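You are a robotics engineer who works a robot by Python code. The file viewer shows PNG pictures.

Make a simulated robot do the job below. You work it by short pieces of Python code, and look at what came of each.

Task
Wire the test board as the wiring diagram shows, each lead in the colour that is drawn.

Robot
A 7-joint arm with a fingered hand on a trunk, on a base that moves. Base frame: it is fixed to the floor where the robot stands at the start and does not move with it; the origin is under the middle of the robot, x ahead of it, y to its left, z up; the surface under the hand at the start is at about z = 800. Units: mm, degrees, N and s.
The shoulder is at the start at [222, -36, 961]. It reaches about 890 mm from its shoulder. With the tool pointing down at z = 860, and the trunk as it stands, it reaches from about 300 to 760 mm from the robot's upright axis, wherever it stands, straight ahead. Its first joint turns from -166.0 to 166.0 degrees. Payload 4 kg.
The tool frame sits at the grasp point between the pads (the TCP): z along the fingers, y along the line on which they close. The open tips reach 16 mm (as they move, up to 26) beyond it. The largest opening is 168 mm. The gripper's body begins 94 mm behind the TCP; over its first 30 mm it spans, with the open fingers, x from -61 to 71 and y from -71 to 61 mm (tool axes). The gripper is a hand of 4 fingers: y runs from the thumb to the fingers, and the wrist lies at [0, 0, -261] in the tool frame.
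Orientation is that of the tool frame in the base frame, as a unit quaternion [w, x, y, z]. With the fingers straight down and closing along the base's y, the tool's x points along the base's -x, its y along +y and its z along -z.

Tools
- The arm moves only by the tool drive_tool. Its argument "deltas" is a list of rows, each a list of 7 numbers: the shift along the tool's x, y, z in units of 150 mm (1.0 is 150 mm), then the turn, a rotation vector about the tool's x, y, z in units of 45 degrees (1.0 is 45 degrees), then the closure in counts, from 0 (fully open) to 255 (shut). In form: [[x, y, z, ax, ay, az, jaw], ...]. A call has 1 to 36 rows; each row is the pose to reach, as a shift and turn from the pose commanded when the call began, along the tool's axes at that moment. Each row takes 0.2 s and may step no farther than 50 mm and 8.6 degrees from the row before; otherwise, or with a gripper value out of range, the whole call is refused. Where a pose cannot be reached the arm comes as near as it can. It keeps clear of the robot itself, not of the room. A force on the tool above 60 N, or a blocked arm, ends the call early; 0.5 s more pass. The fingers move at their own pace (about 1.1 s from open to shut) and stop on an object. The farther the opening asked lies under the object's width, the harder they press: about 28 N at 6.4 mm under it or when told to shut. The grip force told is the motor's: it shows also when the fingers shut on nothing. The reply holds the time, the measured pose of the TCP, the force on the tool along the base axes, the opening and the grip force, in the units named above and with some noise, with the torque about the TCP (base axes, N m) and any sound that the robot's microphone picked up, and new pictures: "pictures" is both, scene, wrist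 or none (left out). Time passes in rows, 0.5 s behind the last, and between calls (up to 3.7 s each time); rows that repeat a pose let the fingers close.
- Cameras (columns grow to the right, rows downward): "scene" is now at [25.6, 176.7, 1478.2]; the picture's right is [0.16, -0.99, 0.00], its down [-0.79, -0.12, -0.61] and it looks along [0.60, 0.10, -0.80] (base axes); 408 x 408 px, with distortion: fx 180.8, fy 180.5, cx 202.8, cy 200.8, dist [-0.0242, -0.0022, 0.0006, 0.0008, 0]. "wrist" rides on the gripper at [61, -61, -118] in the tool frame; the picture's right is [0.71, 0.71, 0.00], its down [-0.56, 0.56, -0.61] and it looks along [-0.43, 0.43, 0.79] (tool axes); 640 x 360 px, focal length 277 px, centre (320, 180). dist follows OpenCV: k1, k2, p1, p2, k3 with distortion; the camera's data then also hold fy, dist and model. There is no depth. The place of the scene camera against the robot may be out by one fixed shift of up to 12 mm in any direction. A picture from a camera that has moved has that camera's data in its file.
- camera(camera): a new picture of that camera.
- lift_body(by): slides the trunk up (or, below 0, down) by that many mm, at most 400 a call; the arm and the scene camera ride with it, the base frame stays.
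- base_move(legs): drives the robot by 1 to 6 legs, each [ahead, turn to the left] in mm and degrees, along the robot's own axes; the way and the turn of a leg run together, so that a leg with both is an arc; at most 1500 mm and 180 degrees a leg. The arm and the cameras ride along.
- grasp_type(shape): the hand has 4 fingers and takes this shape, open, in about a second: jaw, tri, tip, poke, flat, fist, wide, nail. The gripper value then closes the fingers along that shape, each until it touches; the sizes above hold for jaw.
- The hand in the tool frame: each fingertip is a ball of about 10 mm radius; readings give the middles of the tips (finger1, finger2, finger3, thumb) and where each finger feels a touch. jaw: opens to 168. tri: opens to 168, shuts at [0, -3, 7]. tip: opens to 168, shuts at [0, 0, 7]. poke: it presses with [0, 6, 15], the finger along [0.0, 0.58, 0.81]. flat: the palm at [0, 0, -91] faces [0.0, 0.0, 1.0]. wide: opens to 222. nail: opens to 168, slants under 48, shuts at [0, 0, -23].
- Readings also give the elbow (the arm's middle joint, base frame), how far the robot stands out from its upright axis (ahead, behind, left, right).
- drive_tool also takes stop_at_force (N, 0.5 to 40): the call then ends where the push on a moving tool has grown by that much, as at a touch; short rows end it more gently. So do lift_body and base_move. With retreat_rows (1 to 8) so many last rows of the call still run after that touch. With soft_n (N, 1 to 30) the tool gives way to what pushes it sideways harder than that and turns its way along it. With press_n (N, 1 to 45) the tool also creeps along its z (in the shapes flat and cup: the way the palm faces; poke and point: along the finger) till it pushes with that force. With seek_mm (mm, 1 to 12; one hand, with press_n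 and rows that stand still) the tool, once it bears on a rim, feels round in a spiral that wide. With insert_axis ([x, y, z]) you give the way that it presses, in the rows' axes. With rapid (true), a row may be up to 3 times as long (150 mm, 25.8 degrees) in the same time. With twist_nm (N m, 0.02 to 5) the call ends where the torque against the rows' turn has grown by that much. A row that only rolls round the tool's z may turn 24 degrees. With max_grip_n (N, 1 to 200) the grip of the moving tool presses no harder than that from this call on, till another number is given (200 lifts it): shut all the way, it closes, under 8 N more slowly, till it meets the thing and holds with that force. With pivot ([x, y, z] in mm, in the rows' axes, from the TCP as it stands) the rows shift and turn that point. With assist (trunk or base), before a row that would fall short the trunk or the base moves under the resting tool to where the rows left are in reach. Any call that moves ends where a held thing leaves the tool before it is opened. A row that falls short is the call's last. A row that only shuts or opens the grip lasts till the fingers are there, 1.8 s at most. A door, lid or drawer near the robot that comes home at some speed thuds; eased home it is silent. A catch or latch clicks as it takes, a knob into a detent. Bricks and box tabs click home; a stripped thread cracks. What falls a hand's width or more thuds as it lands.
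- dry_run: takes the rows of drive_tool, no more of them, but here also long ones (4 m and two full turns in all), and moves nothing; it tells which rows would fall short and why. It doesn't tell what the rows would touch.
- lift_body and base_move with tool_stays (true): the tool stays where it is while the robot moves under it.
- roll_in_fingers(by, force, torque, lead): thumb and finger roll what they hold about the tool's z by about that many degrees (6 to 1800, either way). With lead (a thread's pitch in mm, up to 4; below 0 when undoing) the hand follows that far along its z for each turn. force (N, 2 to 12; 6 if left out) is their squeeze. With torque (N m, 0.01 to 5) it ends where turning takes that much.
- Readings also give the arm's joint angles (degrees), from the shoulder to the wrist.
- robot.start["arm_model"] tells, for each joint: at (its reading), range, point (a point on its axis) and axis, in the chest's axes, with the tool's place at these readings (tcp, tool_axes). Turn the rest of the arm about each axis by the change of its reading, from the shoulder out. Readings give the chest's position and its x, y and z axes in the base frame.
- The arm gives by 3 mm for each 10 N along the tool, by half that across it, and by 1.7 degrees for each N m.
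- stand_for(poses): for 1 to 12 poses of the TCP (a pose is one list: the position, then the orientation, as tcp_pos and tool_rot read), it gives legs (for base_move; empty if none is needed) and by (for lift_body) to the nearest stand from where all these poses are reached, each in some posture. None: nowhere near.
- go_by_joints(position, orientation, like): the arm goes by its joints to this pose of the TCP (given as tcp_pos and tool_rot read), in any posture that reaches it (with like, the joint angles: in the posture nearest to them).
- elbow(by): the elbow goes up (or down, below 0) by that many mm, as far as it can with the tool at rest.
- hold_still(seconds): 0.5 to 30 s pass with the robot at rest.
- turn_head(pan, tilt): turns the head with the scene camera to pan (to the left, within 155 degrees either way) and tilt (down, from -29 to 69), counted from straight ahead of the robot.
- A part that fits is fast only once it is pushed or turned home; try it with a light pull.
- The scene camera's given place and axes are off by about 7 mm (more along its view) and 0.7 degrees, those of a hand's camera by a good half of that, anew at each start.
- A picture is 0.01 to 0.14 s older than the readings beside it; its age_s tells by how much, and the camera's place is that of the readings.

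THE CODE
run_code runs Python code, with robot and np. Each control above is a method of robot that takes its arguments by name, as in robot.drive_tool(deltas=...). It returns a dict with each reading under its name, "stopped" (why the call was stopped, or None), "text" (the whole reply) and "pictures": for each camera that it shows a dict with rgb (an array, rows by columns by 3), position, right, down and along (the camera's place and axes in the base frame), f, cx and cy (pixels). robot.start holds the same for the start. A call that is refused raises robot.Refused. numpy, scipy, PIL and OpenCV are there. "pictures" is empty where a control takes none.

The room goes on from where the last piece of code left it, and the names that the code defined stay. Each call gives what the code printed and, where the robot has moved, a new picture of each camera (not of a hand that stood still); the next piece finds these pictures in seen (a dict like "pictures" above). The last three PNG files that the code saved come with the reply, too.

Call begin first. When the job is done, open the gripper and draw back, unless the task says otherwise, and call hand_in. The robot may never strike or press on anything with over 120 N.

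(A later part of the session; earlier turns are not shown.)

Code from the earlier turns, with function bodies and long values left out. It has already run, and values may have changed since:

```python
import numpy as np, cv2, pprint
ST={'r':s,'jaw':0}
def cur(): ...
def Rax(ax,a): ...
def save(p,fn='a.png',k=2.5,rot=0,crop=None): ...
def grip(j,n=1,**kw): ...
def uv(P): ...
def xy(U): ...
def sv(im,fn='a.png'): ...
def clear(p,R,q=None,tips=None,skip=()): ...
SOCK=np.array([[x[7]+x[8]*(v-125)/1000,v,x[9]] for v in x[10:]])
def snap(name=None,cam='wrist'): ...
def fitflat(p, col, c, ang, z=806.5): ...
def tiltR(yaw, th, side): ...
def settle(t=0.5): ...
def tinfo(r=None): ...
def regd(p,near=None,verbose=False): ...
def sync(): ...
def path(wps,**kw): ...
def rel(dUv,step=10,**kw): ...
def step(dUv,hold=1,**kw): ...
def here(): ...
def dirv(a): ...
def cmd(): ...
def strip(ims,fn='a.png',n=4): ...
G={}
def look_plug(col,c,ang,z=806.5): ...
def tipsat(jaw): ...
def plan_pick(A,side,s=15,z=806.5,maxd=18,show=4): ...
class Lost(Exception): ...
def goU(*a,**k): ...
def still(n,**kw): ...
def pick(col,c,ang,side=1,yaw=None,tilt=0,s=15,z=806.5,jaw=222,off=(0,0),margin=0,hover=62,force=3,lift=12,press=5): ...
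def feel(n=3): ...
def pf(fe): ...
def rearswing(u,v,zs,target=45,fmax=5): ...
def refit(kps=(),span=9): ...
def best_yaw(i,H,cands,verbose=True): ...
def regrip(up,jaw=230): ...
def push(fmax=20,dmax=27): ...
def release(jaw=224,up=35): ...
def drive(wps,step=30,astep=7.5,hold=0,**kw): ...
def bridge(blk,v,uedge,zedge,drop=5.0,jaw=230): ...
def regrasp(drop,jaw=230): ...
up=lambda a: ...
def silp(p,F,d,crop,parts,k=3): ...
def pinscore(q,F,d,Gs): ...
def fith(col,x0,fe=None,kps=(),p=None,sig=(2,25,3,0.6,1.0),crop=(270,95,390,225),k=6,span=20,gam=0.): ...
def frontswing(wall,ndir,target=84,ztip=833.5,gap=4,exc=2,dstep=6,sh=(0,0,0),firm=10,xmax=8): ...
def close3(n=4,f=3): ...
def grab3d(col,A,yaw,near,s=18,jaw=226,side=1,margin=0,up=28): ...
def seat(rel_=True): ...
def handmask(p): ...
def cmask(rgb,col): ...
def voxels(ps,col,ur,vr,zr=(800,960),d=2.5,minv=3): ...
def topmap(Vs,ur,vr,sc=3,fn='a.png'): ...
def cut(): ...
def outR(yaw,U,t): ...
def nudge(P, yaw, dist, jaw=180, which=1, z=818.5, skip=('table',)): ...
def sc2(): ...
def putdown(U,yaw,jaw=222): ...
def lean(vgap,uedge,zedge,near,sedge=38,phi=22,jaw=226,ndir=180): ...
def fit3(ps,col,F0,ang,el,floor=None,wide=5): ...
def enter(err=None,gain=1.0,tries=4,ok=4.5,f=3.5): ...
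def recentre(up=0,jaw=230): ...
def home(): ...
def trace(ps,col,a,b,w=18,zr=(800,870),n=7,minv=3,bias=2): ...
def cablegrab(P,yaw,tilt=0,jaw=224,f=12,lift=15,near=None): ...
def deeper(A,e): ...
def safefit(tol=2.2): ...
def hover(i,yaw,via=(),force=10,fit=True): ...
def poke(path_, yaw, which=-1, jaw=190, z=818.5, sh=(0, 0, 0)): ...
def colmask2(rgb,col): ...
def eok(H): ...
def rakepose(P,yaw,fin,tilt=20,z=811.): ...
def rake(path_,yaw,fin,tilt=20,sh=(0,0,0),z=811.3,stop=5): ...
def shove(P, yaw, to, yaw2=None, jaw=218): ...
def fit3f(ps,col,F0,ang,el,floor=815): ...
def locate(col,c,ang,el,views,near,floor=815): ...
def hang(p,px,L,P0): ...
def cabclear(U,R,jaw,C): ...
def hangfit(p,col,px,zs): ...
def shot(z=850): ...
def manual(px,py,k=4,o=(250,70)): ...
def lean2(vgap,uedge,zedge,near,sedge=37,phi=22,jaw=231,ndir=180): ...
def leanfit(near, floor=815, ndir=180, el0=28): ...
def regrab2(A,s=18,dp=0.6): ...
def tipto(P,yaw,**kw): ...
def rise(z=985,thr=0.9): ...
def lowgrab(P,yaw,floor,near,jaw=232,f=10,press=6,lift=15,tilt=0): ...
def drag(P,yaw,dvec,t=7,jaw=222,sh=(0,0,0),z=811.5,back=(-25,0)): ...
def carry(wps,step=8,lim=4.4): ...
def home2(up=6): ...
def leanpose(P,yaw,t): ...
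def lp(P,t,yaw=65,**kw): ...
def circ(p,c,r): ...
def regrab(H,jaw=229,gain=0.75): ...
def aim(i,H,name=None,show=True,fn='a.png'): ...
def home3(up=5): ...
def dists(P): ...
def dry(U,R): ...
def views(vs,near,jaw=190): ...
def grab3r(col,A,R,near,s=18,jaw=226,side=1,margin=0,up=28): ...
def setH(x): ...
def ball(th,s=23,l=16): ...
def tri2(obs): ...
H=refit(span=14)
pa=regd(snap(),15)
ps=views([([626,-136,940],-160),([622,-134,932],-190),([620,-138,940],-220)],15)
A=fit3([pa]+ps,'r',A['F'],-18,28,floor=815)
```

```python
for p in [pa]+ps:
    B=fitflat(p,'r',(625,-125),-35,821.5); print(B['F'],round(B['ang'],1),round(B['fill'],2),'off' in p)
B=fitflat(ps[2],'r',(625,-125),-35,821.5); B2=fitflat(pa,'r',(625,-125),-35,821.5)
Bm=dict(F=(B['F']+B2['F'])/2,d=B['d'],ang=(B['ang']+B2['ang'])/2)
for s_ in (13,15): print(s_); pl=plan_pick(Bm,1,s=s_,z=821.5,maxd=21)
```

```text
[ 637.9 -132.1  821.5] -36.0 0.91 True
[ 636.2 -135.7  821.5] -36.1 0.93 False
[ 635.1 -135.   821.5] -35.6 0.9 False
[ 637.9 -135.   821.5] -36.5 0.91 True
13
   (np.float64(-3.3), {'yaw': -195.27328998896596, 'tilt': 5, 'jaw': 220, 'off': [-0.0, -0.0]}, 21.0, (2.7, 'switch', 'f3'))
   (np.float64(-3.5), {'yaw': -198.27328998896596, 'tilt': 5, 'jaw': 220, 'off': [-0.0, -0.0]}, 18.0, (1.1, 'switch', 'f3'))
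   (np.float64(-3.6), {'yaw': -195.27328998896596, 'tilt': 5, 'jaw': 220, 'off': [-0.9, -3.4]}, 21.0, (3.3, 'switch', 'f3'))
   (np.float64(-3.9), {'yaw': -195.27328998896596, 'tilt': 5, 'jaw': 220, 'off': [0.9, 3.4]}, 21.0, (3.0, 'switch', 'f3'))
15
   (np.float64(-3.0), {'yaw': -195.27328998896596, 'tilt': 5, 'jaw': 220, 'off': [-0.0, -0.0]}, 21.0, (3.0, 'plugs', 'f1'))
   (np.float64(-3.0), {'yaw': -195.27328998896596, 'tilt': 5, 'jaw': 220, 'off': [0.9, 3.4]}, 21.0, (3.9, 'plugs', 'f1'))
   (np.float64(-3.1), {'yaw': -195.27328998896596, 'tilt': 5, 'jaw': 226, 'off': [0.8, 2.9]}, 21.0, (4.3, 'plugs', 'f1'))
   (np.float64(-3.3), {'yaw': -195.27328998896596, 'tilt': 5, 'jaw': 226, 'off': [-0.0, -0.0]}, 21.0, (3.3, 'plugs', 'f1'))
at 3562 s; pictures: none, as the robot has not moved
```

```python
F0=np.array([637.4,-133.8,821.5]); d0=dirv(-36)
for yaw in (-194,-198,-202,-206):
    for s_ in (15,17):
        for tilt,roll in ((0,0),(5,0),(5,4),(5,-4)):
            R=tiltR(yaw,tilt,1)@Rax([1,0,0],roll); U=F0-s_*d0+[0,0,4]-uv(R@np.array([0,0,6.9]))
            t2=tipsat(245); t2[0]=[112,0,-4]; t2[2]=[-112,0,-4]
            print(yaw,s_,tilt,roll,[c for c in clear(xy(U),R,tips=tipsat(225),skip=('board',))[:3]],clear(xy(U),R,tips=t2,skip=('board',))[0])
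```

```text
-194 15 0 0 [(-0.1, 'plugs', 'f1'), (4.9, 'socks', 'f1'), (8.7, 'switch', 'f3')] (2.1, 'plugs', 'f1')
-194 15 5 0 [(3.9, 'plugs', 'f1'), (5.7, 'socks', 'f1'), (6.5, 'switch', 'f3')] (5.4, 'switch', 'f3')
-194 15 5 4 [(3.1, 'plugs', 'f1'), (3.7, 'socks', 'f1'), (6.9, 'switch', 'f3')] (4.2, 'plugs', 'f1')
-194 15 5 -4 [(5.6, 'plugs', 'f1'), (5.8, 'socks', 'f1'), (6.6, 'switch', 'f3')] (5.0, 'switch', 'f3')
-194 17 0 0 [(-1.7, 'plugs', 'f1'), (4.0, 'socks', 'f1'), (10.6, 'switch', 'f3')] (0.9, 'plugs', 'f1')
-194 17 5 0 [(2.2, 'plugs', 'f1'), (4.0, 'socks', 'f1'), (8.4, 'switch', 'f3')] (4.3, 'plugs', 'f1')
-194 17 5 4 [(1.3, 'plugs', 'f1'), (2.6, 'socks', 'f1'), (8.7, 'switch', 'f3')] (2.7, 'plugs', 'f1')
-194 17 5 -4 [(4.1, 'socks', 'f1'), (4.2, 'plugs', 'f1'), (8.6, 'switch', 'f3')] (4.8, 'socks', 'f1')
-198 15 0 0 [(-3.8, 'plugs', 'f1'), (3.5, 'socks', 'f1'), (6.1, 'switch', 'f3')] (-0.8, 'plugs', 'f1')
-198 15 5 0 [(0.0, 'plugs', 'f1'), (3.9, 'switch', 'f3'), (4.4, 'socks', 'f1')] (2.4, 'plugs', 'f1')
-198 15 5 4 [(-1.1, 'plugs', 'f1'), (1.6, 'socks', 'f1'), (4.6, 'switch', 'f3')] (0.6, 'plugs', 'f1')
-198 15 5 -4 [(2.3, 'plugs', 'f1'), (3.9, 'switch', 'f3'), (4.5, 'socks', 'f1')] (2.4, 'switch', 'f3')
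-198 17 0 0 [(-5.2, 'plugs', 'f1'), (2.7, 'socks', 'f1'), (8.0, 'switch', 'f3')] (-1.8, 'plugs', 'f1')
-198 17 5 0 [(-1.6, 'plugs', 'f1'), (2.7, 'socks', 'f1'), (5.8, 'switch', 'f3')] (1.2, 'plugs', 'f1')
-198 17 5 4 [(-2.9, 'plugs', 'f1'), (0.7, 'socks', 'f1'), (6.3, 'switch', 'f3')] (-0.8, 'plugs', 'f1')
-198 17 5 -4 [(1.0, 'plugs', 'f1'), (2.8, 'socks', 'f1'), (5.8, 'switch', 'f3')] (3.5, 'socks', 'f1')
-202 15 0 0 [(-7.2, 'plugs', 'f1'), (2.7, 'socks', 'f1'), (3.5, 'switch', 'f3')] (-3.3, 'plugs', 'f1')
-202 15 5 0 [(-3.7, 'plugs', 'f1'), (1.4, 'switch', 'f3'), (3.1, 'socks', 'f1')] (-0.6, 'plugs', 'f1')
-202 15 5 4 [(-5.2, 'plugs', 'f1'), (-0.1, 'socks', 'f1'), (2.4, 'switch', 'f3')] (-2.8, 'plugs', 'f1')
-202 15 5 -4 [(-0.9, 'plugs', 'f1'), (1.1, 'switch', 'f3'), (3.2, 'socks', 'f1')] (-0.1, 'switch', 'f3')
-202 17 0 0 [(-8.4, 'plugs', 'f1'), (1.1, 'socks', 'f1'), (5.4, 'switch', 'f3')] (-3.9, 'plugs', 'f1')
-202 17 5 0 [(-5.2, 'plugs', 'f1'), (1.4, 'socks', 'f1'), (3.2, 'switch', 'f3')] (-1.6, 'plugs', 'f1')
-202 17 5 4 [(-6.9, 'plugs', 'f1'), (-0.5, 'socks', 'f1'), (4.0, 'switch', 'f3')] (-4.0, 'plugs', 'f1')
-202 17 5 -4 [(-1.9, 'plugs', 'f1'), (1.5, 'socks', 'f1'), (3.0, 'switch', 'f3')] (1.6, 'plugs', 'f1')
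-206 15 0 0 [(-9.9, 'plugs', 'f1'), (1.1, 'switch', 'f3'), (1.3, 'socks', 'f1')] (-5.0, 'plugs', 'f1')
-206 15 5 0 [(-7.2, 'plugs', 'f1'), (-0.9, 'switch', 'f3'), (1.8, 'socks', 'f1')] (-3.1, 'plugs', 'f1')
-206 15 5 4 [(-9.2, 'plugs', 'f1'), (-1.0, 'socks', 'f1'), (0.5, 'switch', 'f3')] (-5.8, 'plugs', 'f1')
-206 15 5 -4 [(-3.5, 'plugs', 'f1'), (-1.5, 'switch', 'f3'), (1.9, 'socks', 'f1')] (-2.5, 'switch', 'f3')
-206 17 0 0 [(-10.4, 'plugs', 'f1'), (-0.7, 'socks', 'f1'), (2.8, 'switch', 'f3')] (-5.2, 'plugs', 'f1')
-206 17 5 0 [(-8.4, 'plugs', 'f1'), (0.1, 'socks', 'f1'), (0.7, 'switch', 'f3')] (-3.8, 'plugs', 'f1')
-206 17 5 4 [(-10.7, 'plugs', 'f1'), (-1.0, 'socks', 'f1'), (1.9, 'switch', 'f3')] (-6.7, 'plugs', 'f1')
-206 17 5 -4 [(-4.3, 'plugs', 'f1'), (0.1, 'socks', 'f1'), (0.3, 'switch', 'f3')] (-0.7, 'switch', 'f3')
at 3562 s; pictures: none, as the robot has not moved
```

```python
goU([624,-126,935],-194,step=12,astep=6,margin=3)
H=pick('r',(624,-125.5),-36,side=1,s=15,z=821.5,jaw=223,yaw=-194,tilt=5,hover=88,press=7,lift=10)
```

```text
plug F [ 635.2 -134.7  821.5] ang -35.8 fill 0.91 cmd-cam [-0.2 -0.1 -0.3]
  clear [(1.6, 'plugs', 'f1'), (3.6, 'socks', 'f1'), (8.2, 'switch', 'f3')]
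STOPPED stopped in row 6: the force on the tool changed by as much as was aske
  down at [ 623.8 -126.   833.8] [None, None, None, [5.7, -21.1, 17.5]]
  press [0.2 0.5 2.8] [None, [6.0, 19.9, 17.9], None, [5.8, -20.6, 18.6]]
  press [-0.3  0.5  4.9] [None, [6.1, 20.2, 17.1], None, [6.2, -19.9, 17.1]]
  press [-0.7  0.4 10.5] [None, [5.7, 19.8, 17.5], None, [6.2, -20.2, 18.4]]
  gap 5.1 gf 3.1 tips [0.2, 14.2, 7.3] [0.2, -13.3, 6.7] idle [113.3, -0.2, -4.5] touch [None, [4.0, 11.9, 14.9], None, [2.5, -9.6, 15.1]] meanF [-0.44, 0.06, 11.21]
  gap 1.7 gf 3.1 tips [-0.2, 7.6, 4.9] [-0.5, -8.3, 6.4] idle [110.5, -0.5, -3.2] touch [None, [1.0, 2.4, 9.3], None, [0.6, -2.4, 9.1]] meanF [-0.15, 0.02, 0.81]
  held [17.4 -1.5 -2.9 -0.3  4.9] off [0.8 2.4] chord 4.075
at 3577 s; pictures: scene, wrist, a.png
```

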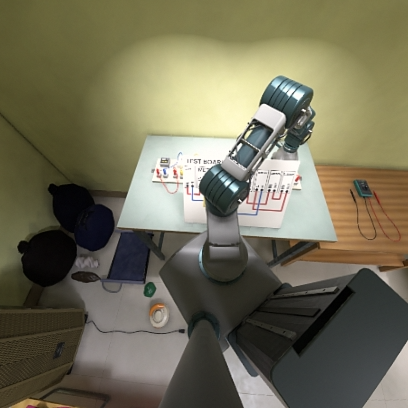

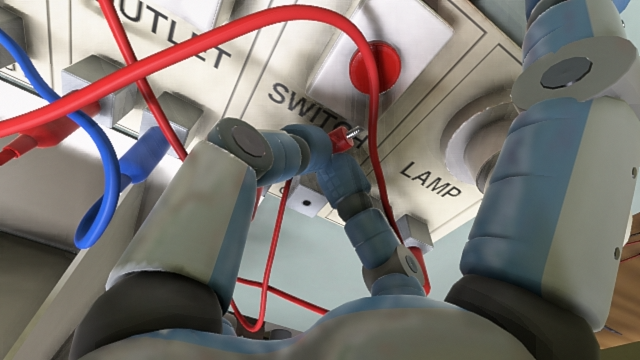

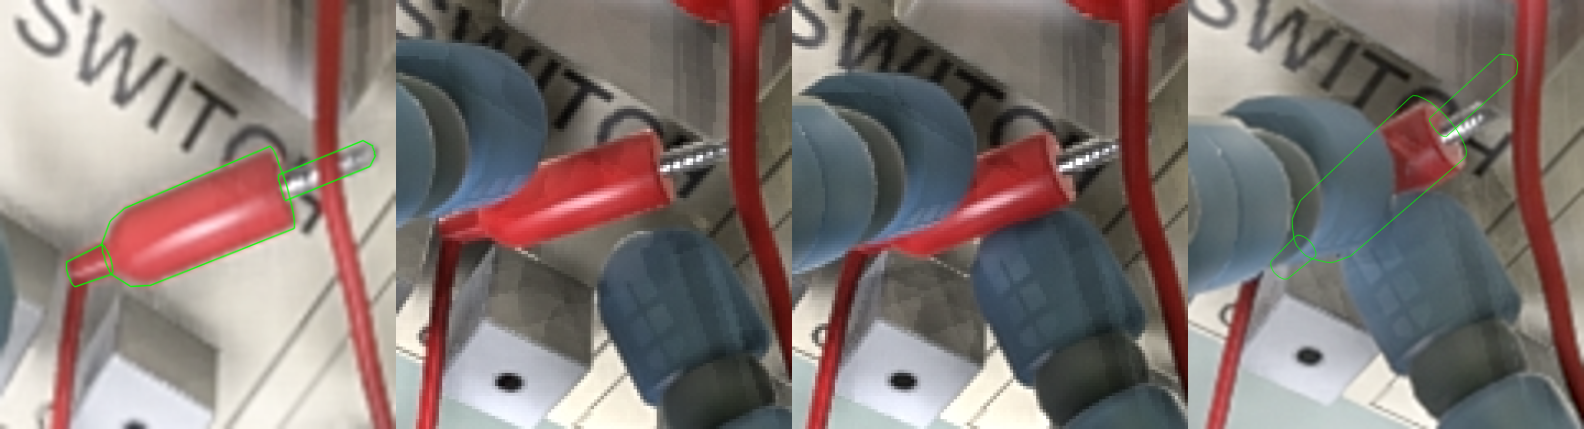

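```python
rel([0,0,12],step=5); grip(215,max_grip_n=200); goU([624,-124,880],tiltR(-194,5,1),step=8,hold=1,margin=0)
A=look_plug('r',(623,-125),-36,821.5); sv(A['im'],'a.png'); save(snap(),'b.png',k=2)
```

```text
STOPPED stopped in row 3: the held thing left the tool; the commanded pose is 
  plug F [ 636.5 -131.4  821.5] ang -29.6 fill 0.77 cmd-cam [ 0.5  1.1 -0.3]
at 3581 s; pictures: scene, wrist, a.png, b.png
```

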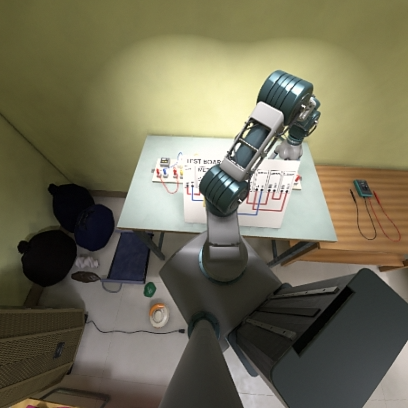

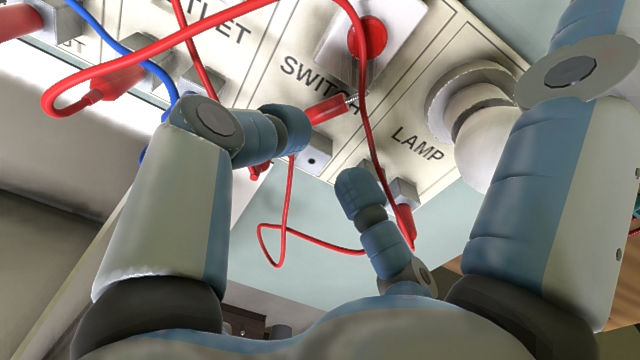

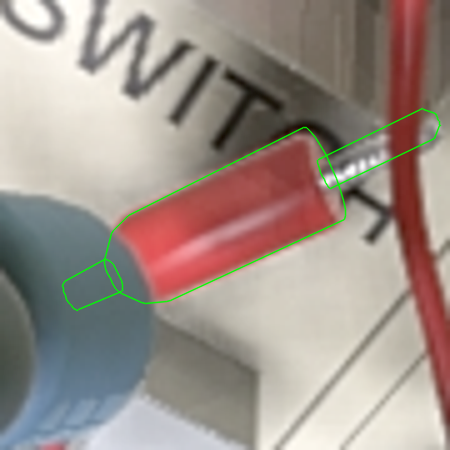

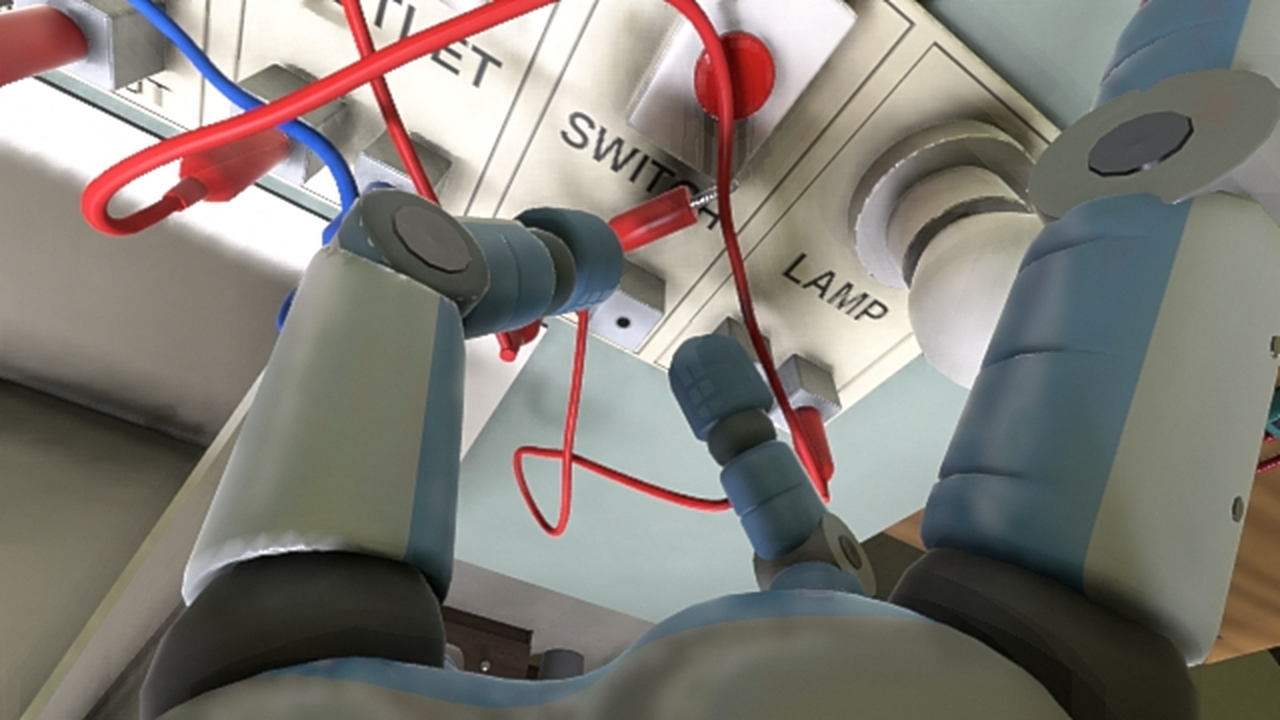

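```python
R=tiltR(-196,5,1); yv=uv(R[:,1])*[1,1,0]; yv/=np.linalg.norm(yv)   # toward the finger (-v side)
P=A['F']-14*A['d']; U=P+[0,0,4.5]-uv(R@np.array([0,0,6.9]))+A['shift']
for dU_ in (0,9): print(clear(xy(U-dU_*yv),R,tips=tipsat(220),skip=('board',))[:3])
grip(220); goU(U+[0,0,22],R,margin=0,step=8); goU(U+[0,0,5],R,margin=-1,step=6,skip=('board',))
r=rel([0,0,-9],step=1.2,stop_at_force=2); print(uv(cur()[0]),r.get('touch')); rel([0,0,1.5]); ims=[cut()]
for k in range(4):
    r=step(-2.1*yv,hold=2); F=uv(r['mean force']); print(F,r.get('touch'))
    if np.hypot(*F[:2])>1.6: break
ims.append(cut()); rel(4.7*yv,step=2,hold=1); ims.append(cut()); strip(ims)
```

```text
[(1.2, 'plugs', 'f1'), (4.1, 'socks', 'f1'), (6.7, 'switch', 'f3')]
[(5.3, 'plugs', 'f1'), (5.3, 'socks', 'f1'), (7.6, 'switch', 'f3')]
STOPPED stopped in row 6: the force on the tool changed by as much as was aske
[ 624.3 -124.5  834.4] [None, None, None, [6.2, -21.8, 17.6]]
[-0.1  0.   0.1] None
[-0.6  0.1 -0.2] None
[ 0.4 -0.1  0.4] None
[0.2 0.3 0.3] None
at 3590 s; pictures: scene, wrist, a.png
```

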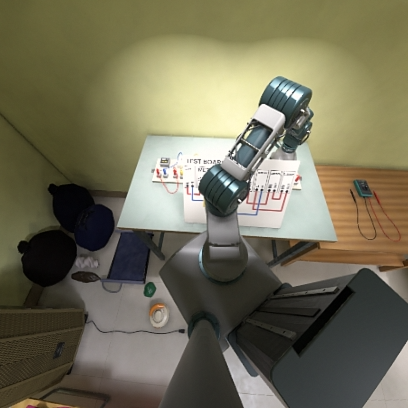

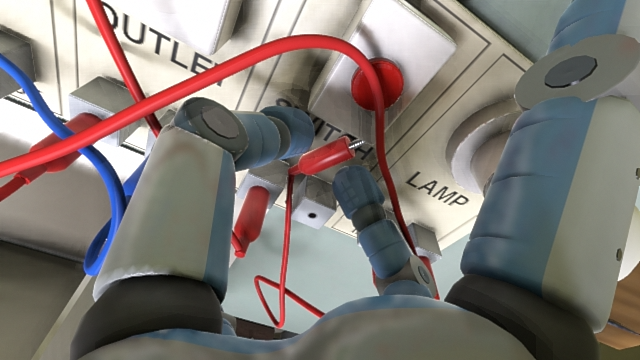

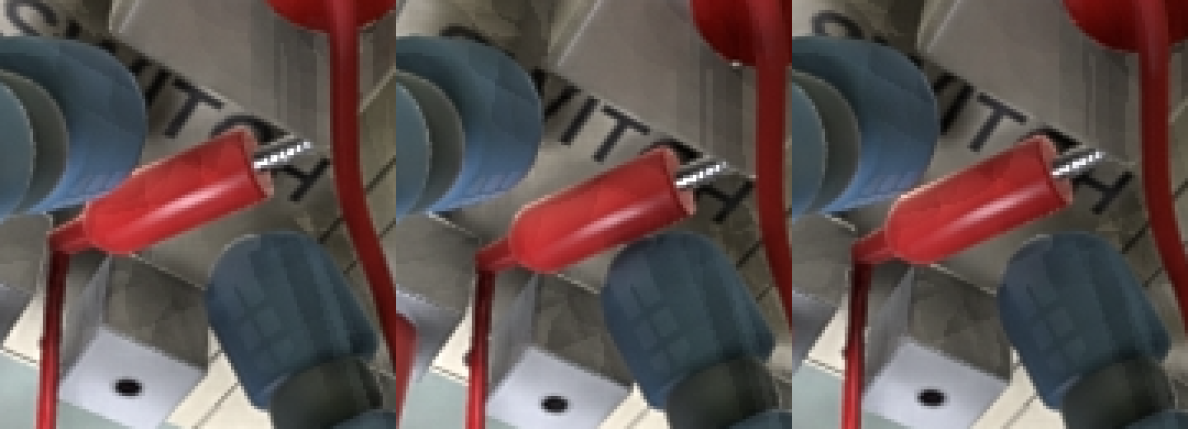

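```python
rel(-4.7*yv,step=2,hold=1); n=0
for k in range(4):
    r=step(-1.3*yv,hold=3); F=uv(r['mean force']); n+=1; print(F,r.get('touch'))
    if np.hypot(*F[:2])>1.0 or r.get('touch'): break
im0=cut(); rel(6.5*yv,step=2,hold=2); A=look_plug('r',(624,-122),-24,821.5); strip([im0,cut(),A['im']]); print(here()[0])
```

```text
[-0.3  0.   0.1] None
[-1.  -0.6  0.3] [None, [2.0, 15.1, 11.2], None, None]
  plug F [ 635.4 -129.4  821.5] ang -27.8 fill 0.94 cmd-cam [-0.  -0.6 -0.5]
[ 626.8 -120.7  835.6]
at 3594 s; pictures: scene, wrist, a.png
```

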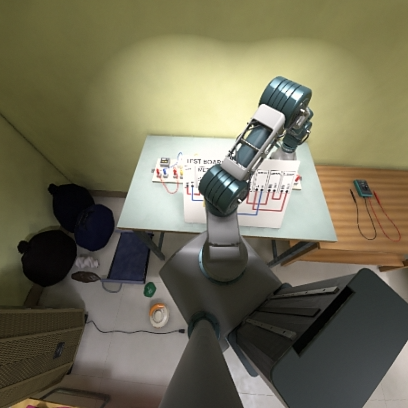

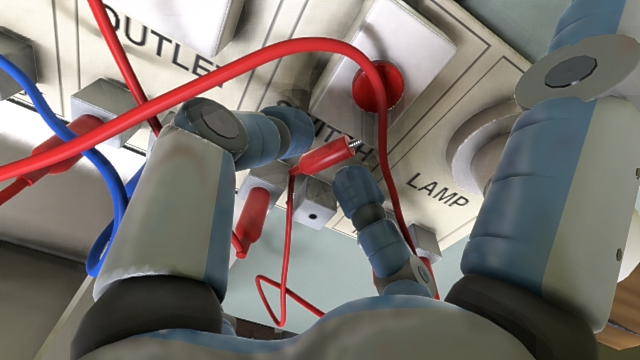

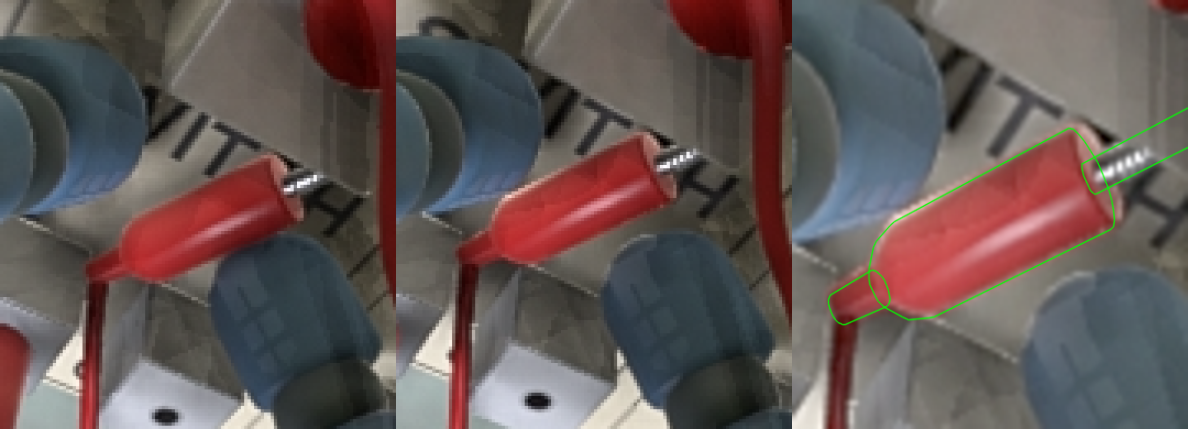

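```python
R=tiltR(-200,5,1); F_=A['F']+0.8*A['d']; P=F_-14.5*A['d']; U=P+[0,0,4.5]-uv(R@np.array([0,0,6.9]))+A['shift']; U[2]=here()[0][2]
print(U,clear(xy(U),R,tips=tipsat(226),skip=('board',))[:3])
grip(226); r=path([(U,R)],step=2,hold=2); print(uv(r['mean force']),r.get('touch')); im0=cut()
for i in range(6):
    r=step([0,0,-1.1],hold=2); print('  press',uv(r['mean force']),r.get('touch'))
    if r['mean force'][2]>6: break
for i in range(5):
    grip(255,n=4,max_grip_n=3)
    if ST['r']['grip_force']>2.1 and ST['r']['finger_gap']<9: break
tinfo(); im1=cut()
rel([0,0,7],step=2,hold=1); fe=feel(4); tinfo(); print(pf(fe)); strip([im0,im1,cut()])
```

```text
[ 623.8 -123.9  835.6] [(-3.0, 'plugs', 'f1'), (1.7, 'socks', 'f1'), (5.9, 'switch', 'f3')]
[-0.1  0.3  0.5] None
  press [ 0.  -0.5  0.5] [None, [5.5, 19.5, 18.2], None, None]
  press [-0.6  0.7  2.7] [None, [5.8, 19.9, 18.6], None, [6.6, -20.1, 17.5]]
  press [-0.6  0.5  5.4] [None, [6.2, 20.0, 18.4], None, [5.4, -19.5, 17.8]]
  press [-0.5 -0.9  6.9] [None, [5.8, 19.2, 16.8], None, [5.5, -18.8, 17.2]]
  gap 9.5 gf 3.2 tips [-0.4, 13.6, 5.5] [0.2, -13.3, 6.1] idle [110.9, -0.5, -2.0] touch [None, [4.3, 11.1, 13.4], None, [1.6, -8.1, 12.5]] meanF [-0.36, -0.67, 7.15]
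  gap 9.4 gf 2.7 tips [-0.4, 13.6, 5.5] [0.2, -13.3, 6.1] idle [110.9, -0.5, -2.0] touch [None, [1.3, 5.6, 9.3], None, [-1.2, -5.3, 8.8]] meanF [-0.25, -0.02, -0.13]
off [-0.1  2.5] y -0.2 chord 12.0 dist 26.9 zc 5.8
at 3607 s; pictures: scene, wrist, a.png
```

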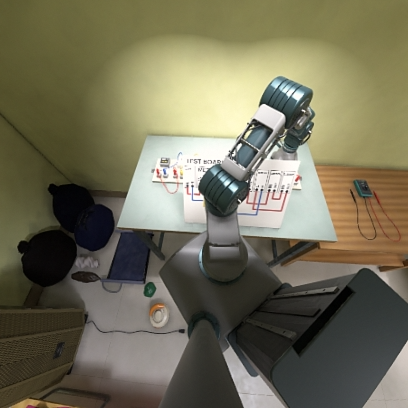

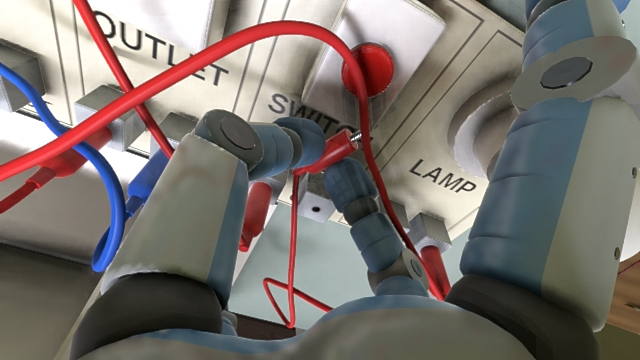

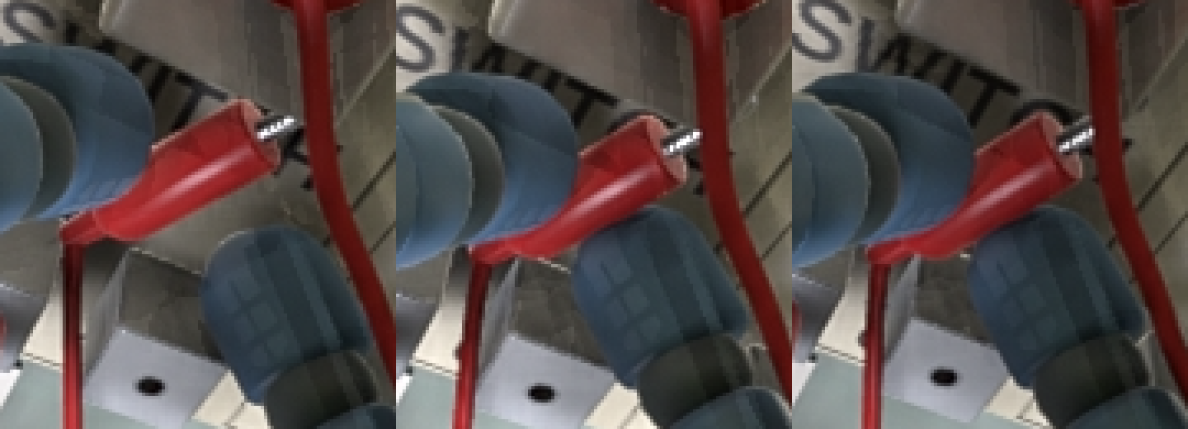

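```python
G.update(col='r',side=1)
r=rel([0,-1.2,9],step=2.5,hold=1); print(pf(feel(1)))
r=rel([0,-0.5,13],step=3,hold=1); print(pf(feel(1)),here()[0])
fe=feel(3); H=fith('r',[16,-5,0,0,0],fe,sig=(4,6,4,0.6,1.0),span=6); G['H']=H; print(H['x']); sv(H['im'])
```

```text
off [-0.1  2.4] y -0.1 chord 12.6 dist 26.9 zc 5.8
off [0.1 2. ] y -0.1 chord 12.9 dist 26.9 zc 5.8 [ 623.6 -124.9  860. ]
[17.9 -6.4  3.9  0.3  2.7]
at 3610 s; pictures: scene, wrist, a.png
```

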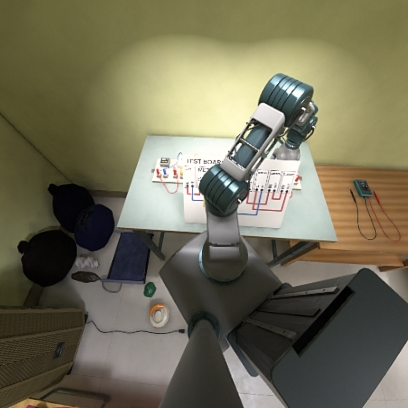

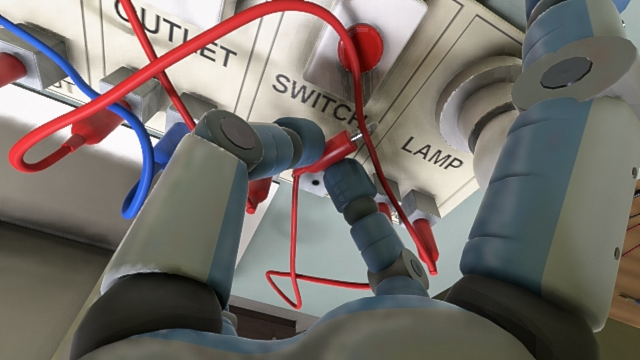

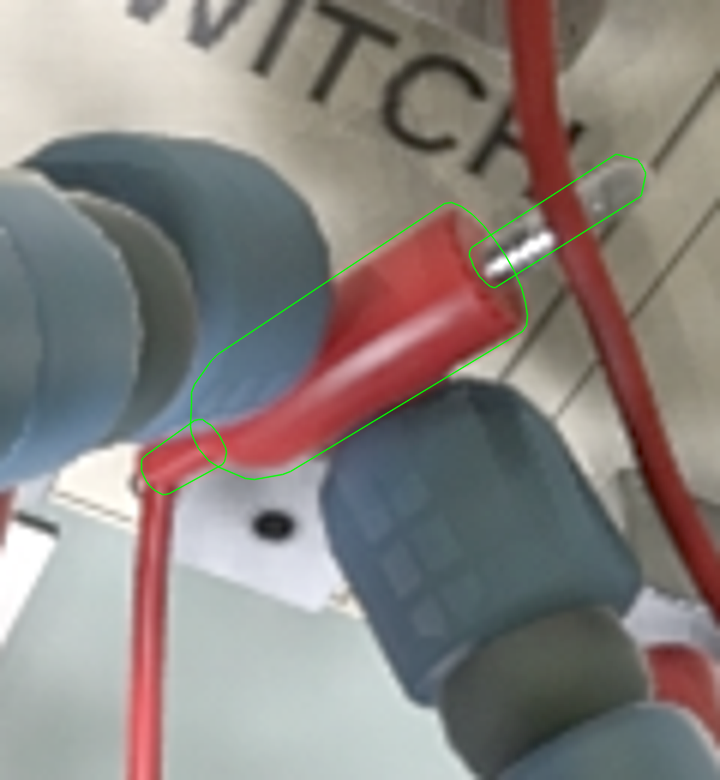

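```python
goU([622,-130,863],-194,step=3,astep=3,margin=-1); print(pf(feel(1)))
lean3(-133.5,SOCK[15,0]+11.2,840.7,15,sedge=35,ndir=-10,z0=22,jaw=232); A=leanfit(15,ndir=-10,el0=28); strip(G['ims']+[A['im']]); print(here()[0])
```

```text
off [-0.3  2.5] y 0.1 chord 11.0 dist 26.9 zc 5.8
  lean shift [0. 0. 0.] z 845.7 [-0.3, 0.6, 0.0, 2.5, 6.0] off [-2.4  3.3] y -1.0 chord 6.5 dist 18.1 zc 5.6
  gap 14.9 gf 0.0 tips [-0.2, 17.1, 6.9] [-0.2, -16.9, 6.6] idle [124.2, -0.8, -12.9] touch None meanF [0.11, -0.04, -0.12]
  F [ 647.1 -138.5  823.6] ang -10.0 el 25.1 tip [ 661.4 -141.   816.8] relief [ 611.4 -132.2  840.6] cmd-true [-1.1  0.9 -3.7]
[ 621.8 -136.2  845.7]
at 3619 s; pictures: scene, wrist, a.png
```

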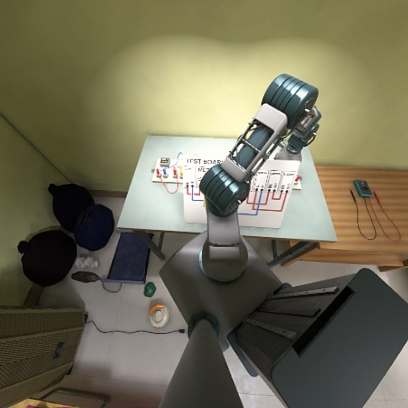

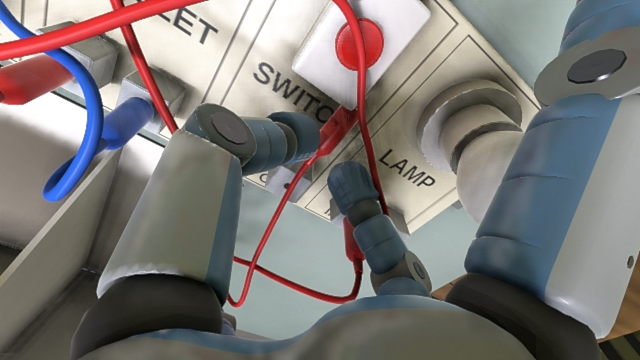

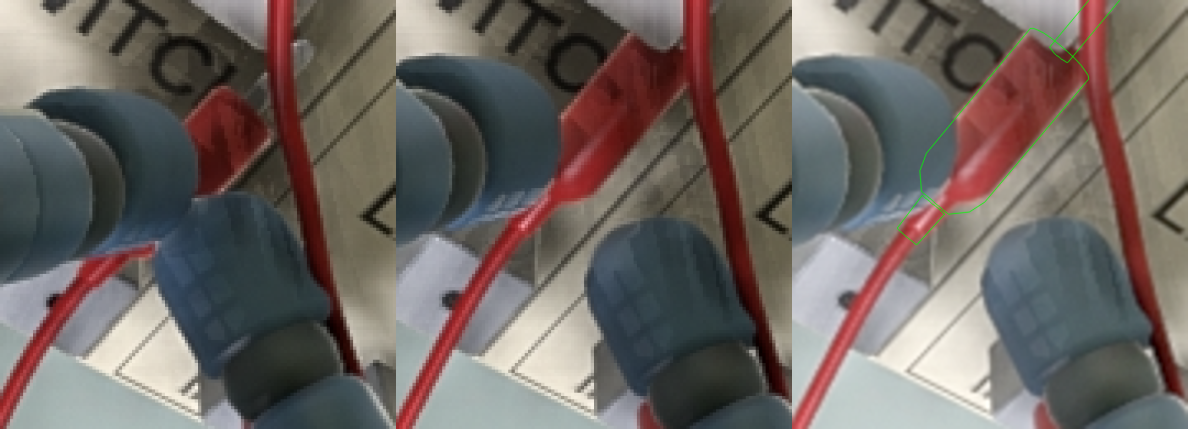

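```python
sync(); A=leanfit(15,ndir=-10,el0=25); R=cmd()[1]
P=A['F']-20*A['d']; U=P+[0,0,6.9]+A['sh']*[1,1,0]; print(U,here()[0],clear(xy(U),R,tips=tipsat(229))[:3])
ST['blend']=False; grip(229,n=1); r=path([([U[0],U[1],here()[0][2]],R)],step=2,hold=1); im0=cut()
r=path([(U,R)],step=1.5,hold=1,stop_at_force=3); im1=cut()
close3(); ST['blend']=True; fe=feel(3); print(pf(fe)); 
if fe is not None:
    H=fith('r',[20,A['el'],0,0,0],fe,span=8,sig=(3,8,5,0.6,1.5)); G['H']=H; print(H['x'],eok(H)); strip([im0,im1,H['im']])
else: strip([im0,im1,cut()])
```

```text
F [ 648.4 -138.4  824.6] ang -10.8 el 25.3 tip [ 662.6 -141.1  817.8] relief [ 612.9 -131.5  841.7] cmd-true [-1.7  0.4 -1.2]
[ 628.9 -134.6  840.1] [ 621.2 -136.7  848.3] [(8.1, 'board', 'f1'), (8.1, 'switch', 'f3'), (9.0, 'plugs', 'f1')]
off [0.  0.2] y -0.3 chord 12.0 dist 28.1 zc 7.0
[17.8 25.5  1.8  0.3 -1.3] True
at 3626 s; pictures: scene, wrist, a.png
```

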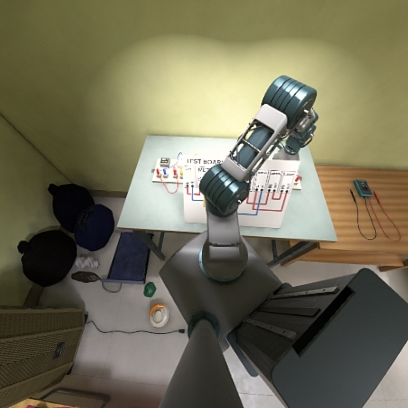

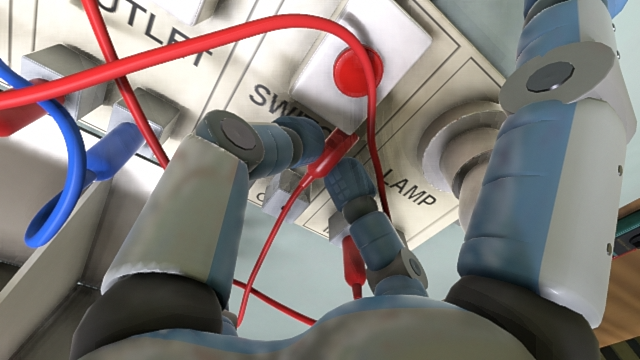

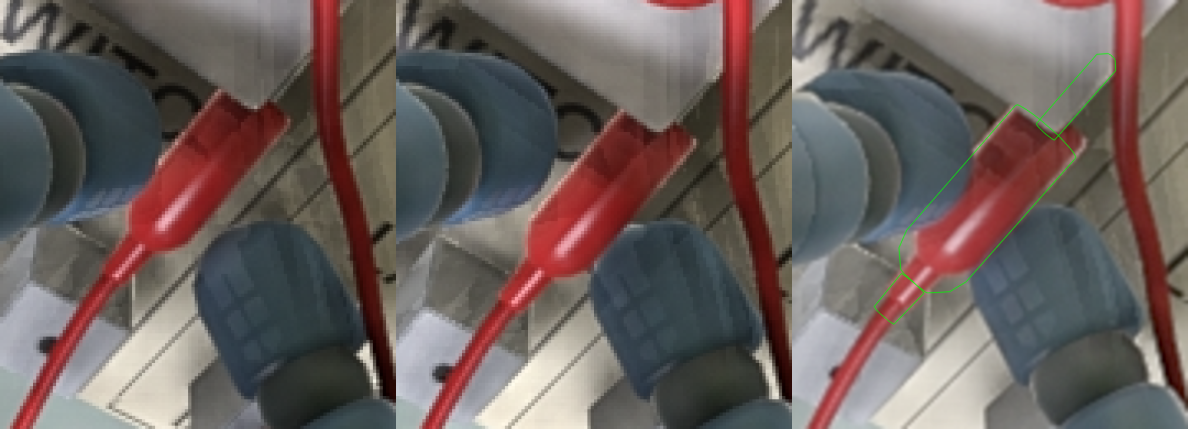

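```python
setH([20.5,25.5,0,0.3,-0.5])
rel([0,0,15],step=4,hold=1); goU([613,-133,860],-187,step=4,margin=0,hold=1); H=refit(span=6); im0=H['im']
goU([614,-117,862],-180,step=5,astep=3,hold=1,margin=0); H=refit(span=5); strip([im0,H['im']])
```

```text
refit [21.1 26.2  0.9  0.5 -0.9] tip [33.7  1.1 22.5] off [0.3 0.2] y 0.1 chord 12.1 dist 28.1 zc 7.0
  refit [21.  26.   0.5  0.5 -1.1] tip [33.7  0.8 22.1] off [ 0.2 -0.3] y 0.4 chord 12.3 dist 28.1 zc 7.0
at 3631 s; pictures: scene, wrist, a.png
```

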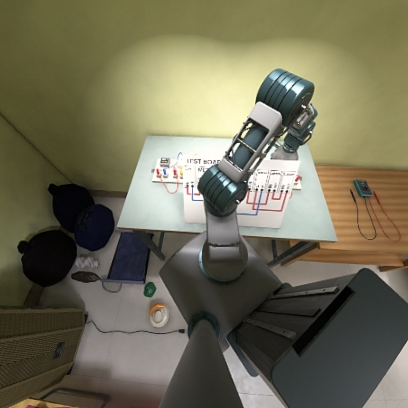

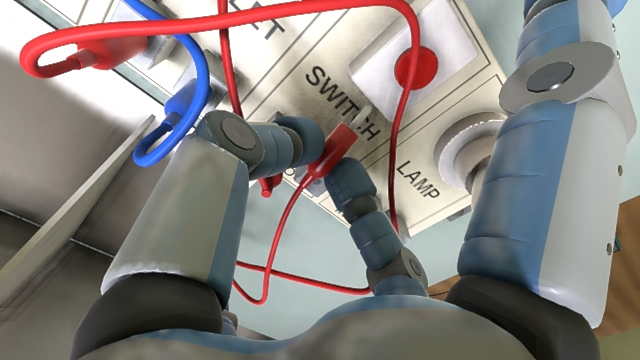

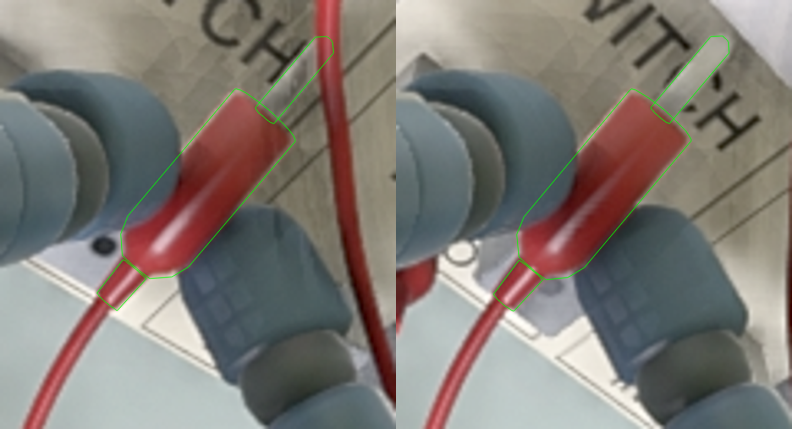

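```python
H=frontswing2((652.3,-116),0,target=66,ztip=827,gap=3,th=10,up0=6,up1=3,firm=0,xmax=4)
H=frontswing2((652.3,-116),0,target=88,ztip=832.5,gap=3,th=0,up0=2,up1=14,firm=10,xmax=6)
best_yaw(15,G['H'],[-260,-250,-240,-230,-220,-210,-195,-180,-165,-150,-140,-130,-120,-105,-90,-45,-30]);
```

```text
swing a42+0:45 s21 e-1 F1.0 | a48+0:52 s21 e-1 F0.9 | a54+0:57 s21 e-0 F0.8 | a58+0:58 s20 e-1 F0.8 | a62+0:63 s20 e-1 F0.7 | a66+0:64 s20 e-0 F1.1 | a66+0:65 s20 e-1 F1.2
  refit [20.4 52.4 -0.7  0.2 -0.2] tip [22.4 -0.2 35.6] off [-0.4  0. ] y -0.1 chord 12.3 dist 28.1 zc 7.0
  swing a58+0:60 s20 e-1 F1.0 | a64+0:65 s20 e-0 F0.7 | a70+0:70 s19 e0 F0.8 | a76+0:73 s19 e-0 F0.8 | a82+0:79 s19 e1 F0.8 | a86+0:85 s19 e0 F1.0 | a88+0:87 s18 e1 F0.7 | a88+1:89 s18 e1 F0.8
  refit [17.7 86.4 -3.2 -0.6  0.2] tip [ 1.9 -2.5 40.5] off [ 0. -0.] y -0.3 chord 11.9 dist 25.5 zc 6.8
   (-260, (3.6, 'plugs', 'f2'), 117, np.float64(0.0))
   (-250, (13.9, 'lamp', 'f0'), 107, np.float64(0.0))
   (-240, (-1.7, 'lamp', 'f0'), 98, np.float64(0.0))
   (-230, (-19.0, 'lamp', 'f0'), 88, np.float64(0.1))
   (-220, (-34.3, 'lamp', 'f0'), 79, np.float64(0.1))
   (-210, (-20.3, 'lamp', 'f0'), 70, np.float64(0.2))
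   (-195, (-5.3, 'plugs', 'f3'), 55, np.float64(0.2))
   (-180, (-10.0, 'plugs', 'f3'), 41, np.float64(0.1))
   (-165, (-6.5, 'plugs', 'f3'), 26, np.float64(0.1))
   (-150, (-0.0, 'plugs', 'f3'), 13, np.float64(0.3))
   (-140, (4.8, 'plugs', 'f3'), 4, np.float64(0.2))
   (-130, (1.2, 'outlet', 'f0'), -4, np.float64(0.1))
   (-120, (4.8, 'outlet', 'f0'), -11, np.float64(0.0))
   (-105, (8.3, 'plugs', 'f0'), -22, np.float64(0.0))
   (-90, (-10.0, 'plugs', 'f0'), -32, np.float64(0.0))
   (-45, (-25.7, 'lamp', 'f2'), -66, np.float64(0.3))
   (-30, (-19.5, 'lamp', 'f2'), -79, np.float64(0.4))
at 3664 s; pictures: scene, wrist, a.png
```

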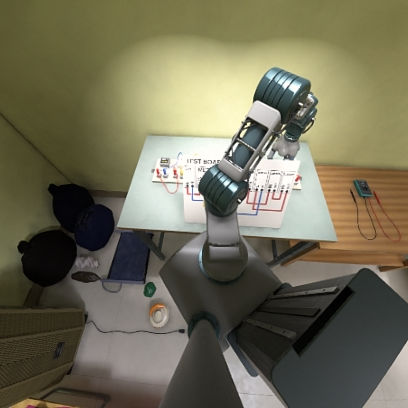

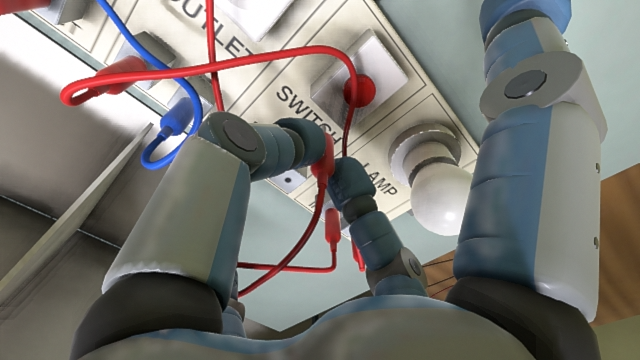

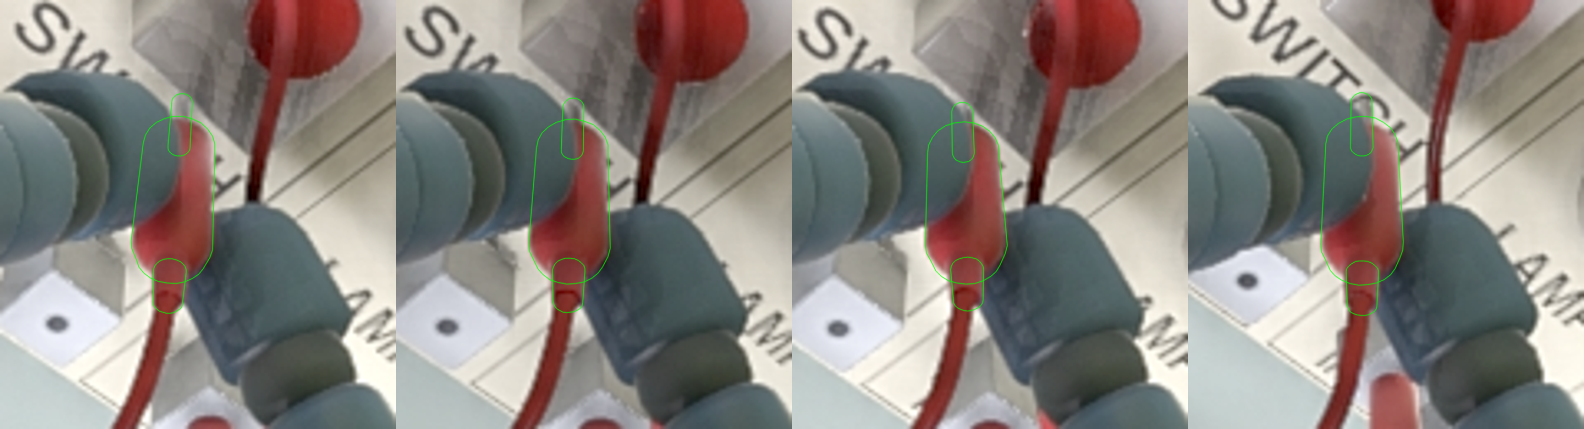

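```python
grip(255,n=3,max_grip_n=10); U0=here()[0]
for U,y in [([U0[0]-8,U0[1],925],-180),([615,-135,950],-180),([597,-133,950],-250)]:
    r=goU(U,y,step=10,astep=5,margin=4,hold=2); print(np.round(U),uv(r['mean force']),pf(feel(1)))
H=safefit(); ims=[]
for z in (892,870):
    r=tipto([SOCK[15,0],SOCK[15,1],z],-250,step=8,astep=4,hold=2,margin=2); print(z,uv(r['mean force']),pf(feel(1))); ims.append(snap()['rgb'])
sv(np.vstack(ims),'a.png'); print(H['x'])
```

```text
[ 639. -116.  925.] [-0.2 -0.4  0.2] off [ 0.3 -0.2] y 0.1 chord 12.8 dist 25.5 zc 6.8
[ 615 -135  950] [-0.2  0.1 -0.2] off [0.3 0.1] y 0.1 chord 11.7 dist 25.5 zc 6.8
[ 597 -133  950] [0.2 0.1 0.2] off [-0.1 -0.1] y 0.0 chord 11.9 dist 25.5 zc 6.8
892 [ 0.1 -0.3 -0.5] off [-0.2 -0.1] y 0.4 chord 10.3 dist 25.5 zc 6.8
870 [ 0.3  0.4 -0.5] off [-0.2  0.1] y 0.4 chord 13.2 dist 25.5 zc 6.8
[17.8 86.9 -3.5 -0.4  0.4]
at 3673 s; pictures: scene, wrist, a.png
```

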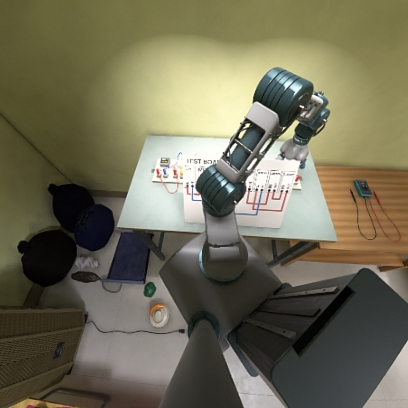

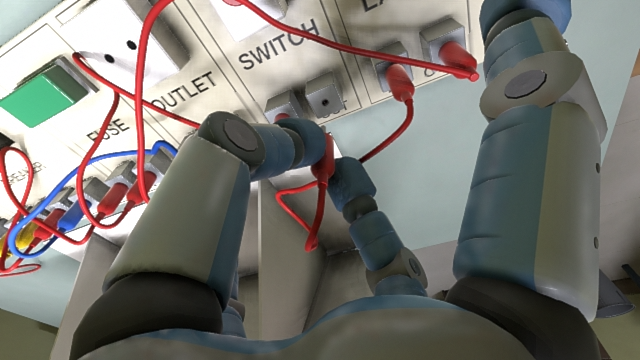

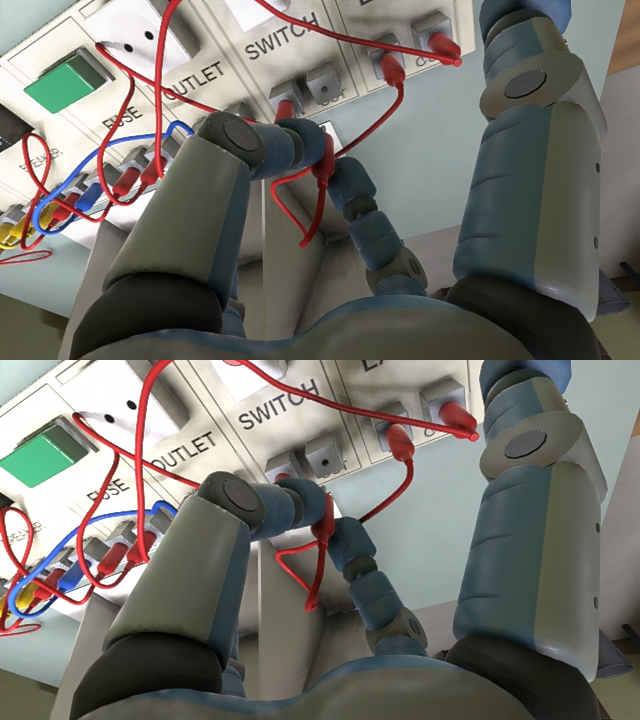

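```python
err=hover(15,-250,force=10,fit=True); print(uv(settle(1)['mean force'])); save(snap(),'b.png',k=2)
```

```text
holes [(15, [0.9, 1.5])]
  tip - hole [ 0.1  2.4 11.6] plug dir [ -0.3   0.3 -57.3]
  holes [(15, [-0.2, 1.8])]
  tip - hole [ 0.5 -0.3  6. ] plug dir [ -0.4   0.3 -57.3]
  x [17.8 87.8 -3.4 -0.2  0.6]
[-0.   0.2  0.2]
at 3678 s; pictures: scene, wrist, a.png, b.png
```

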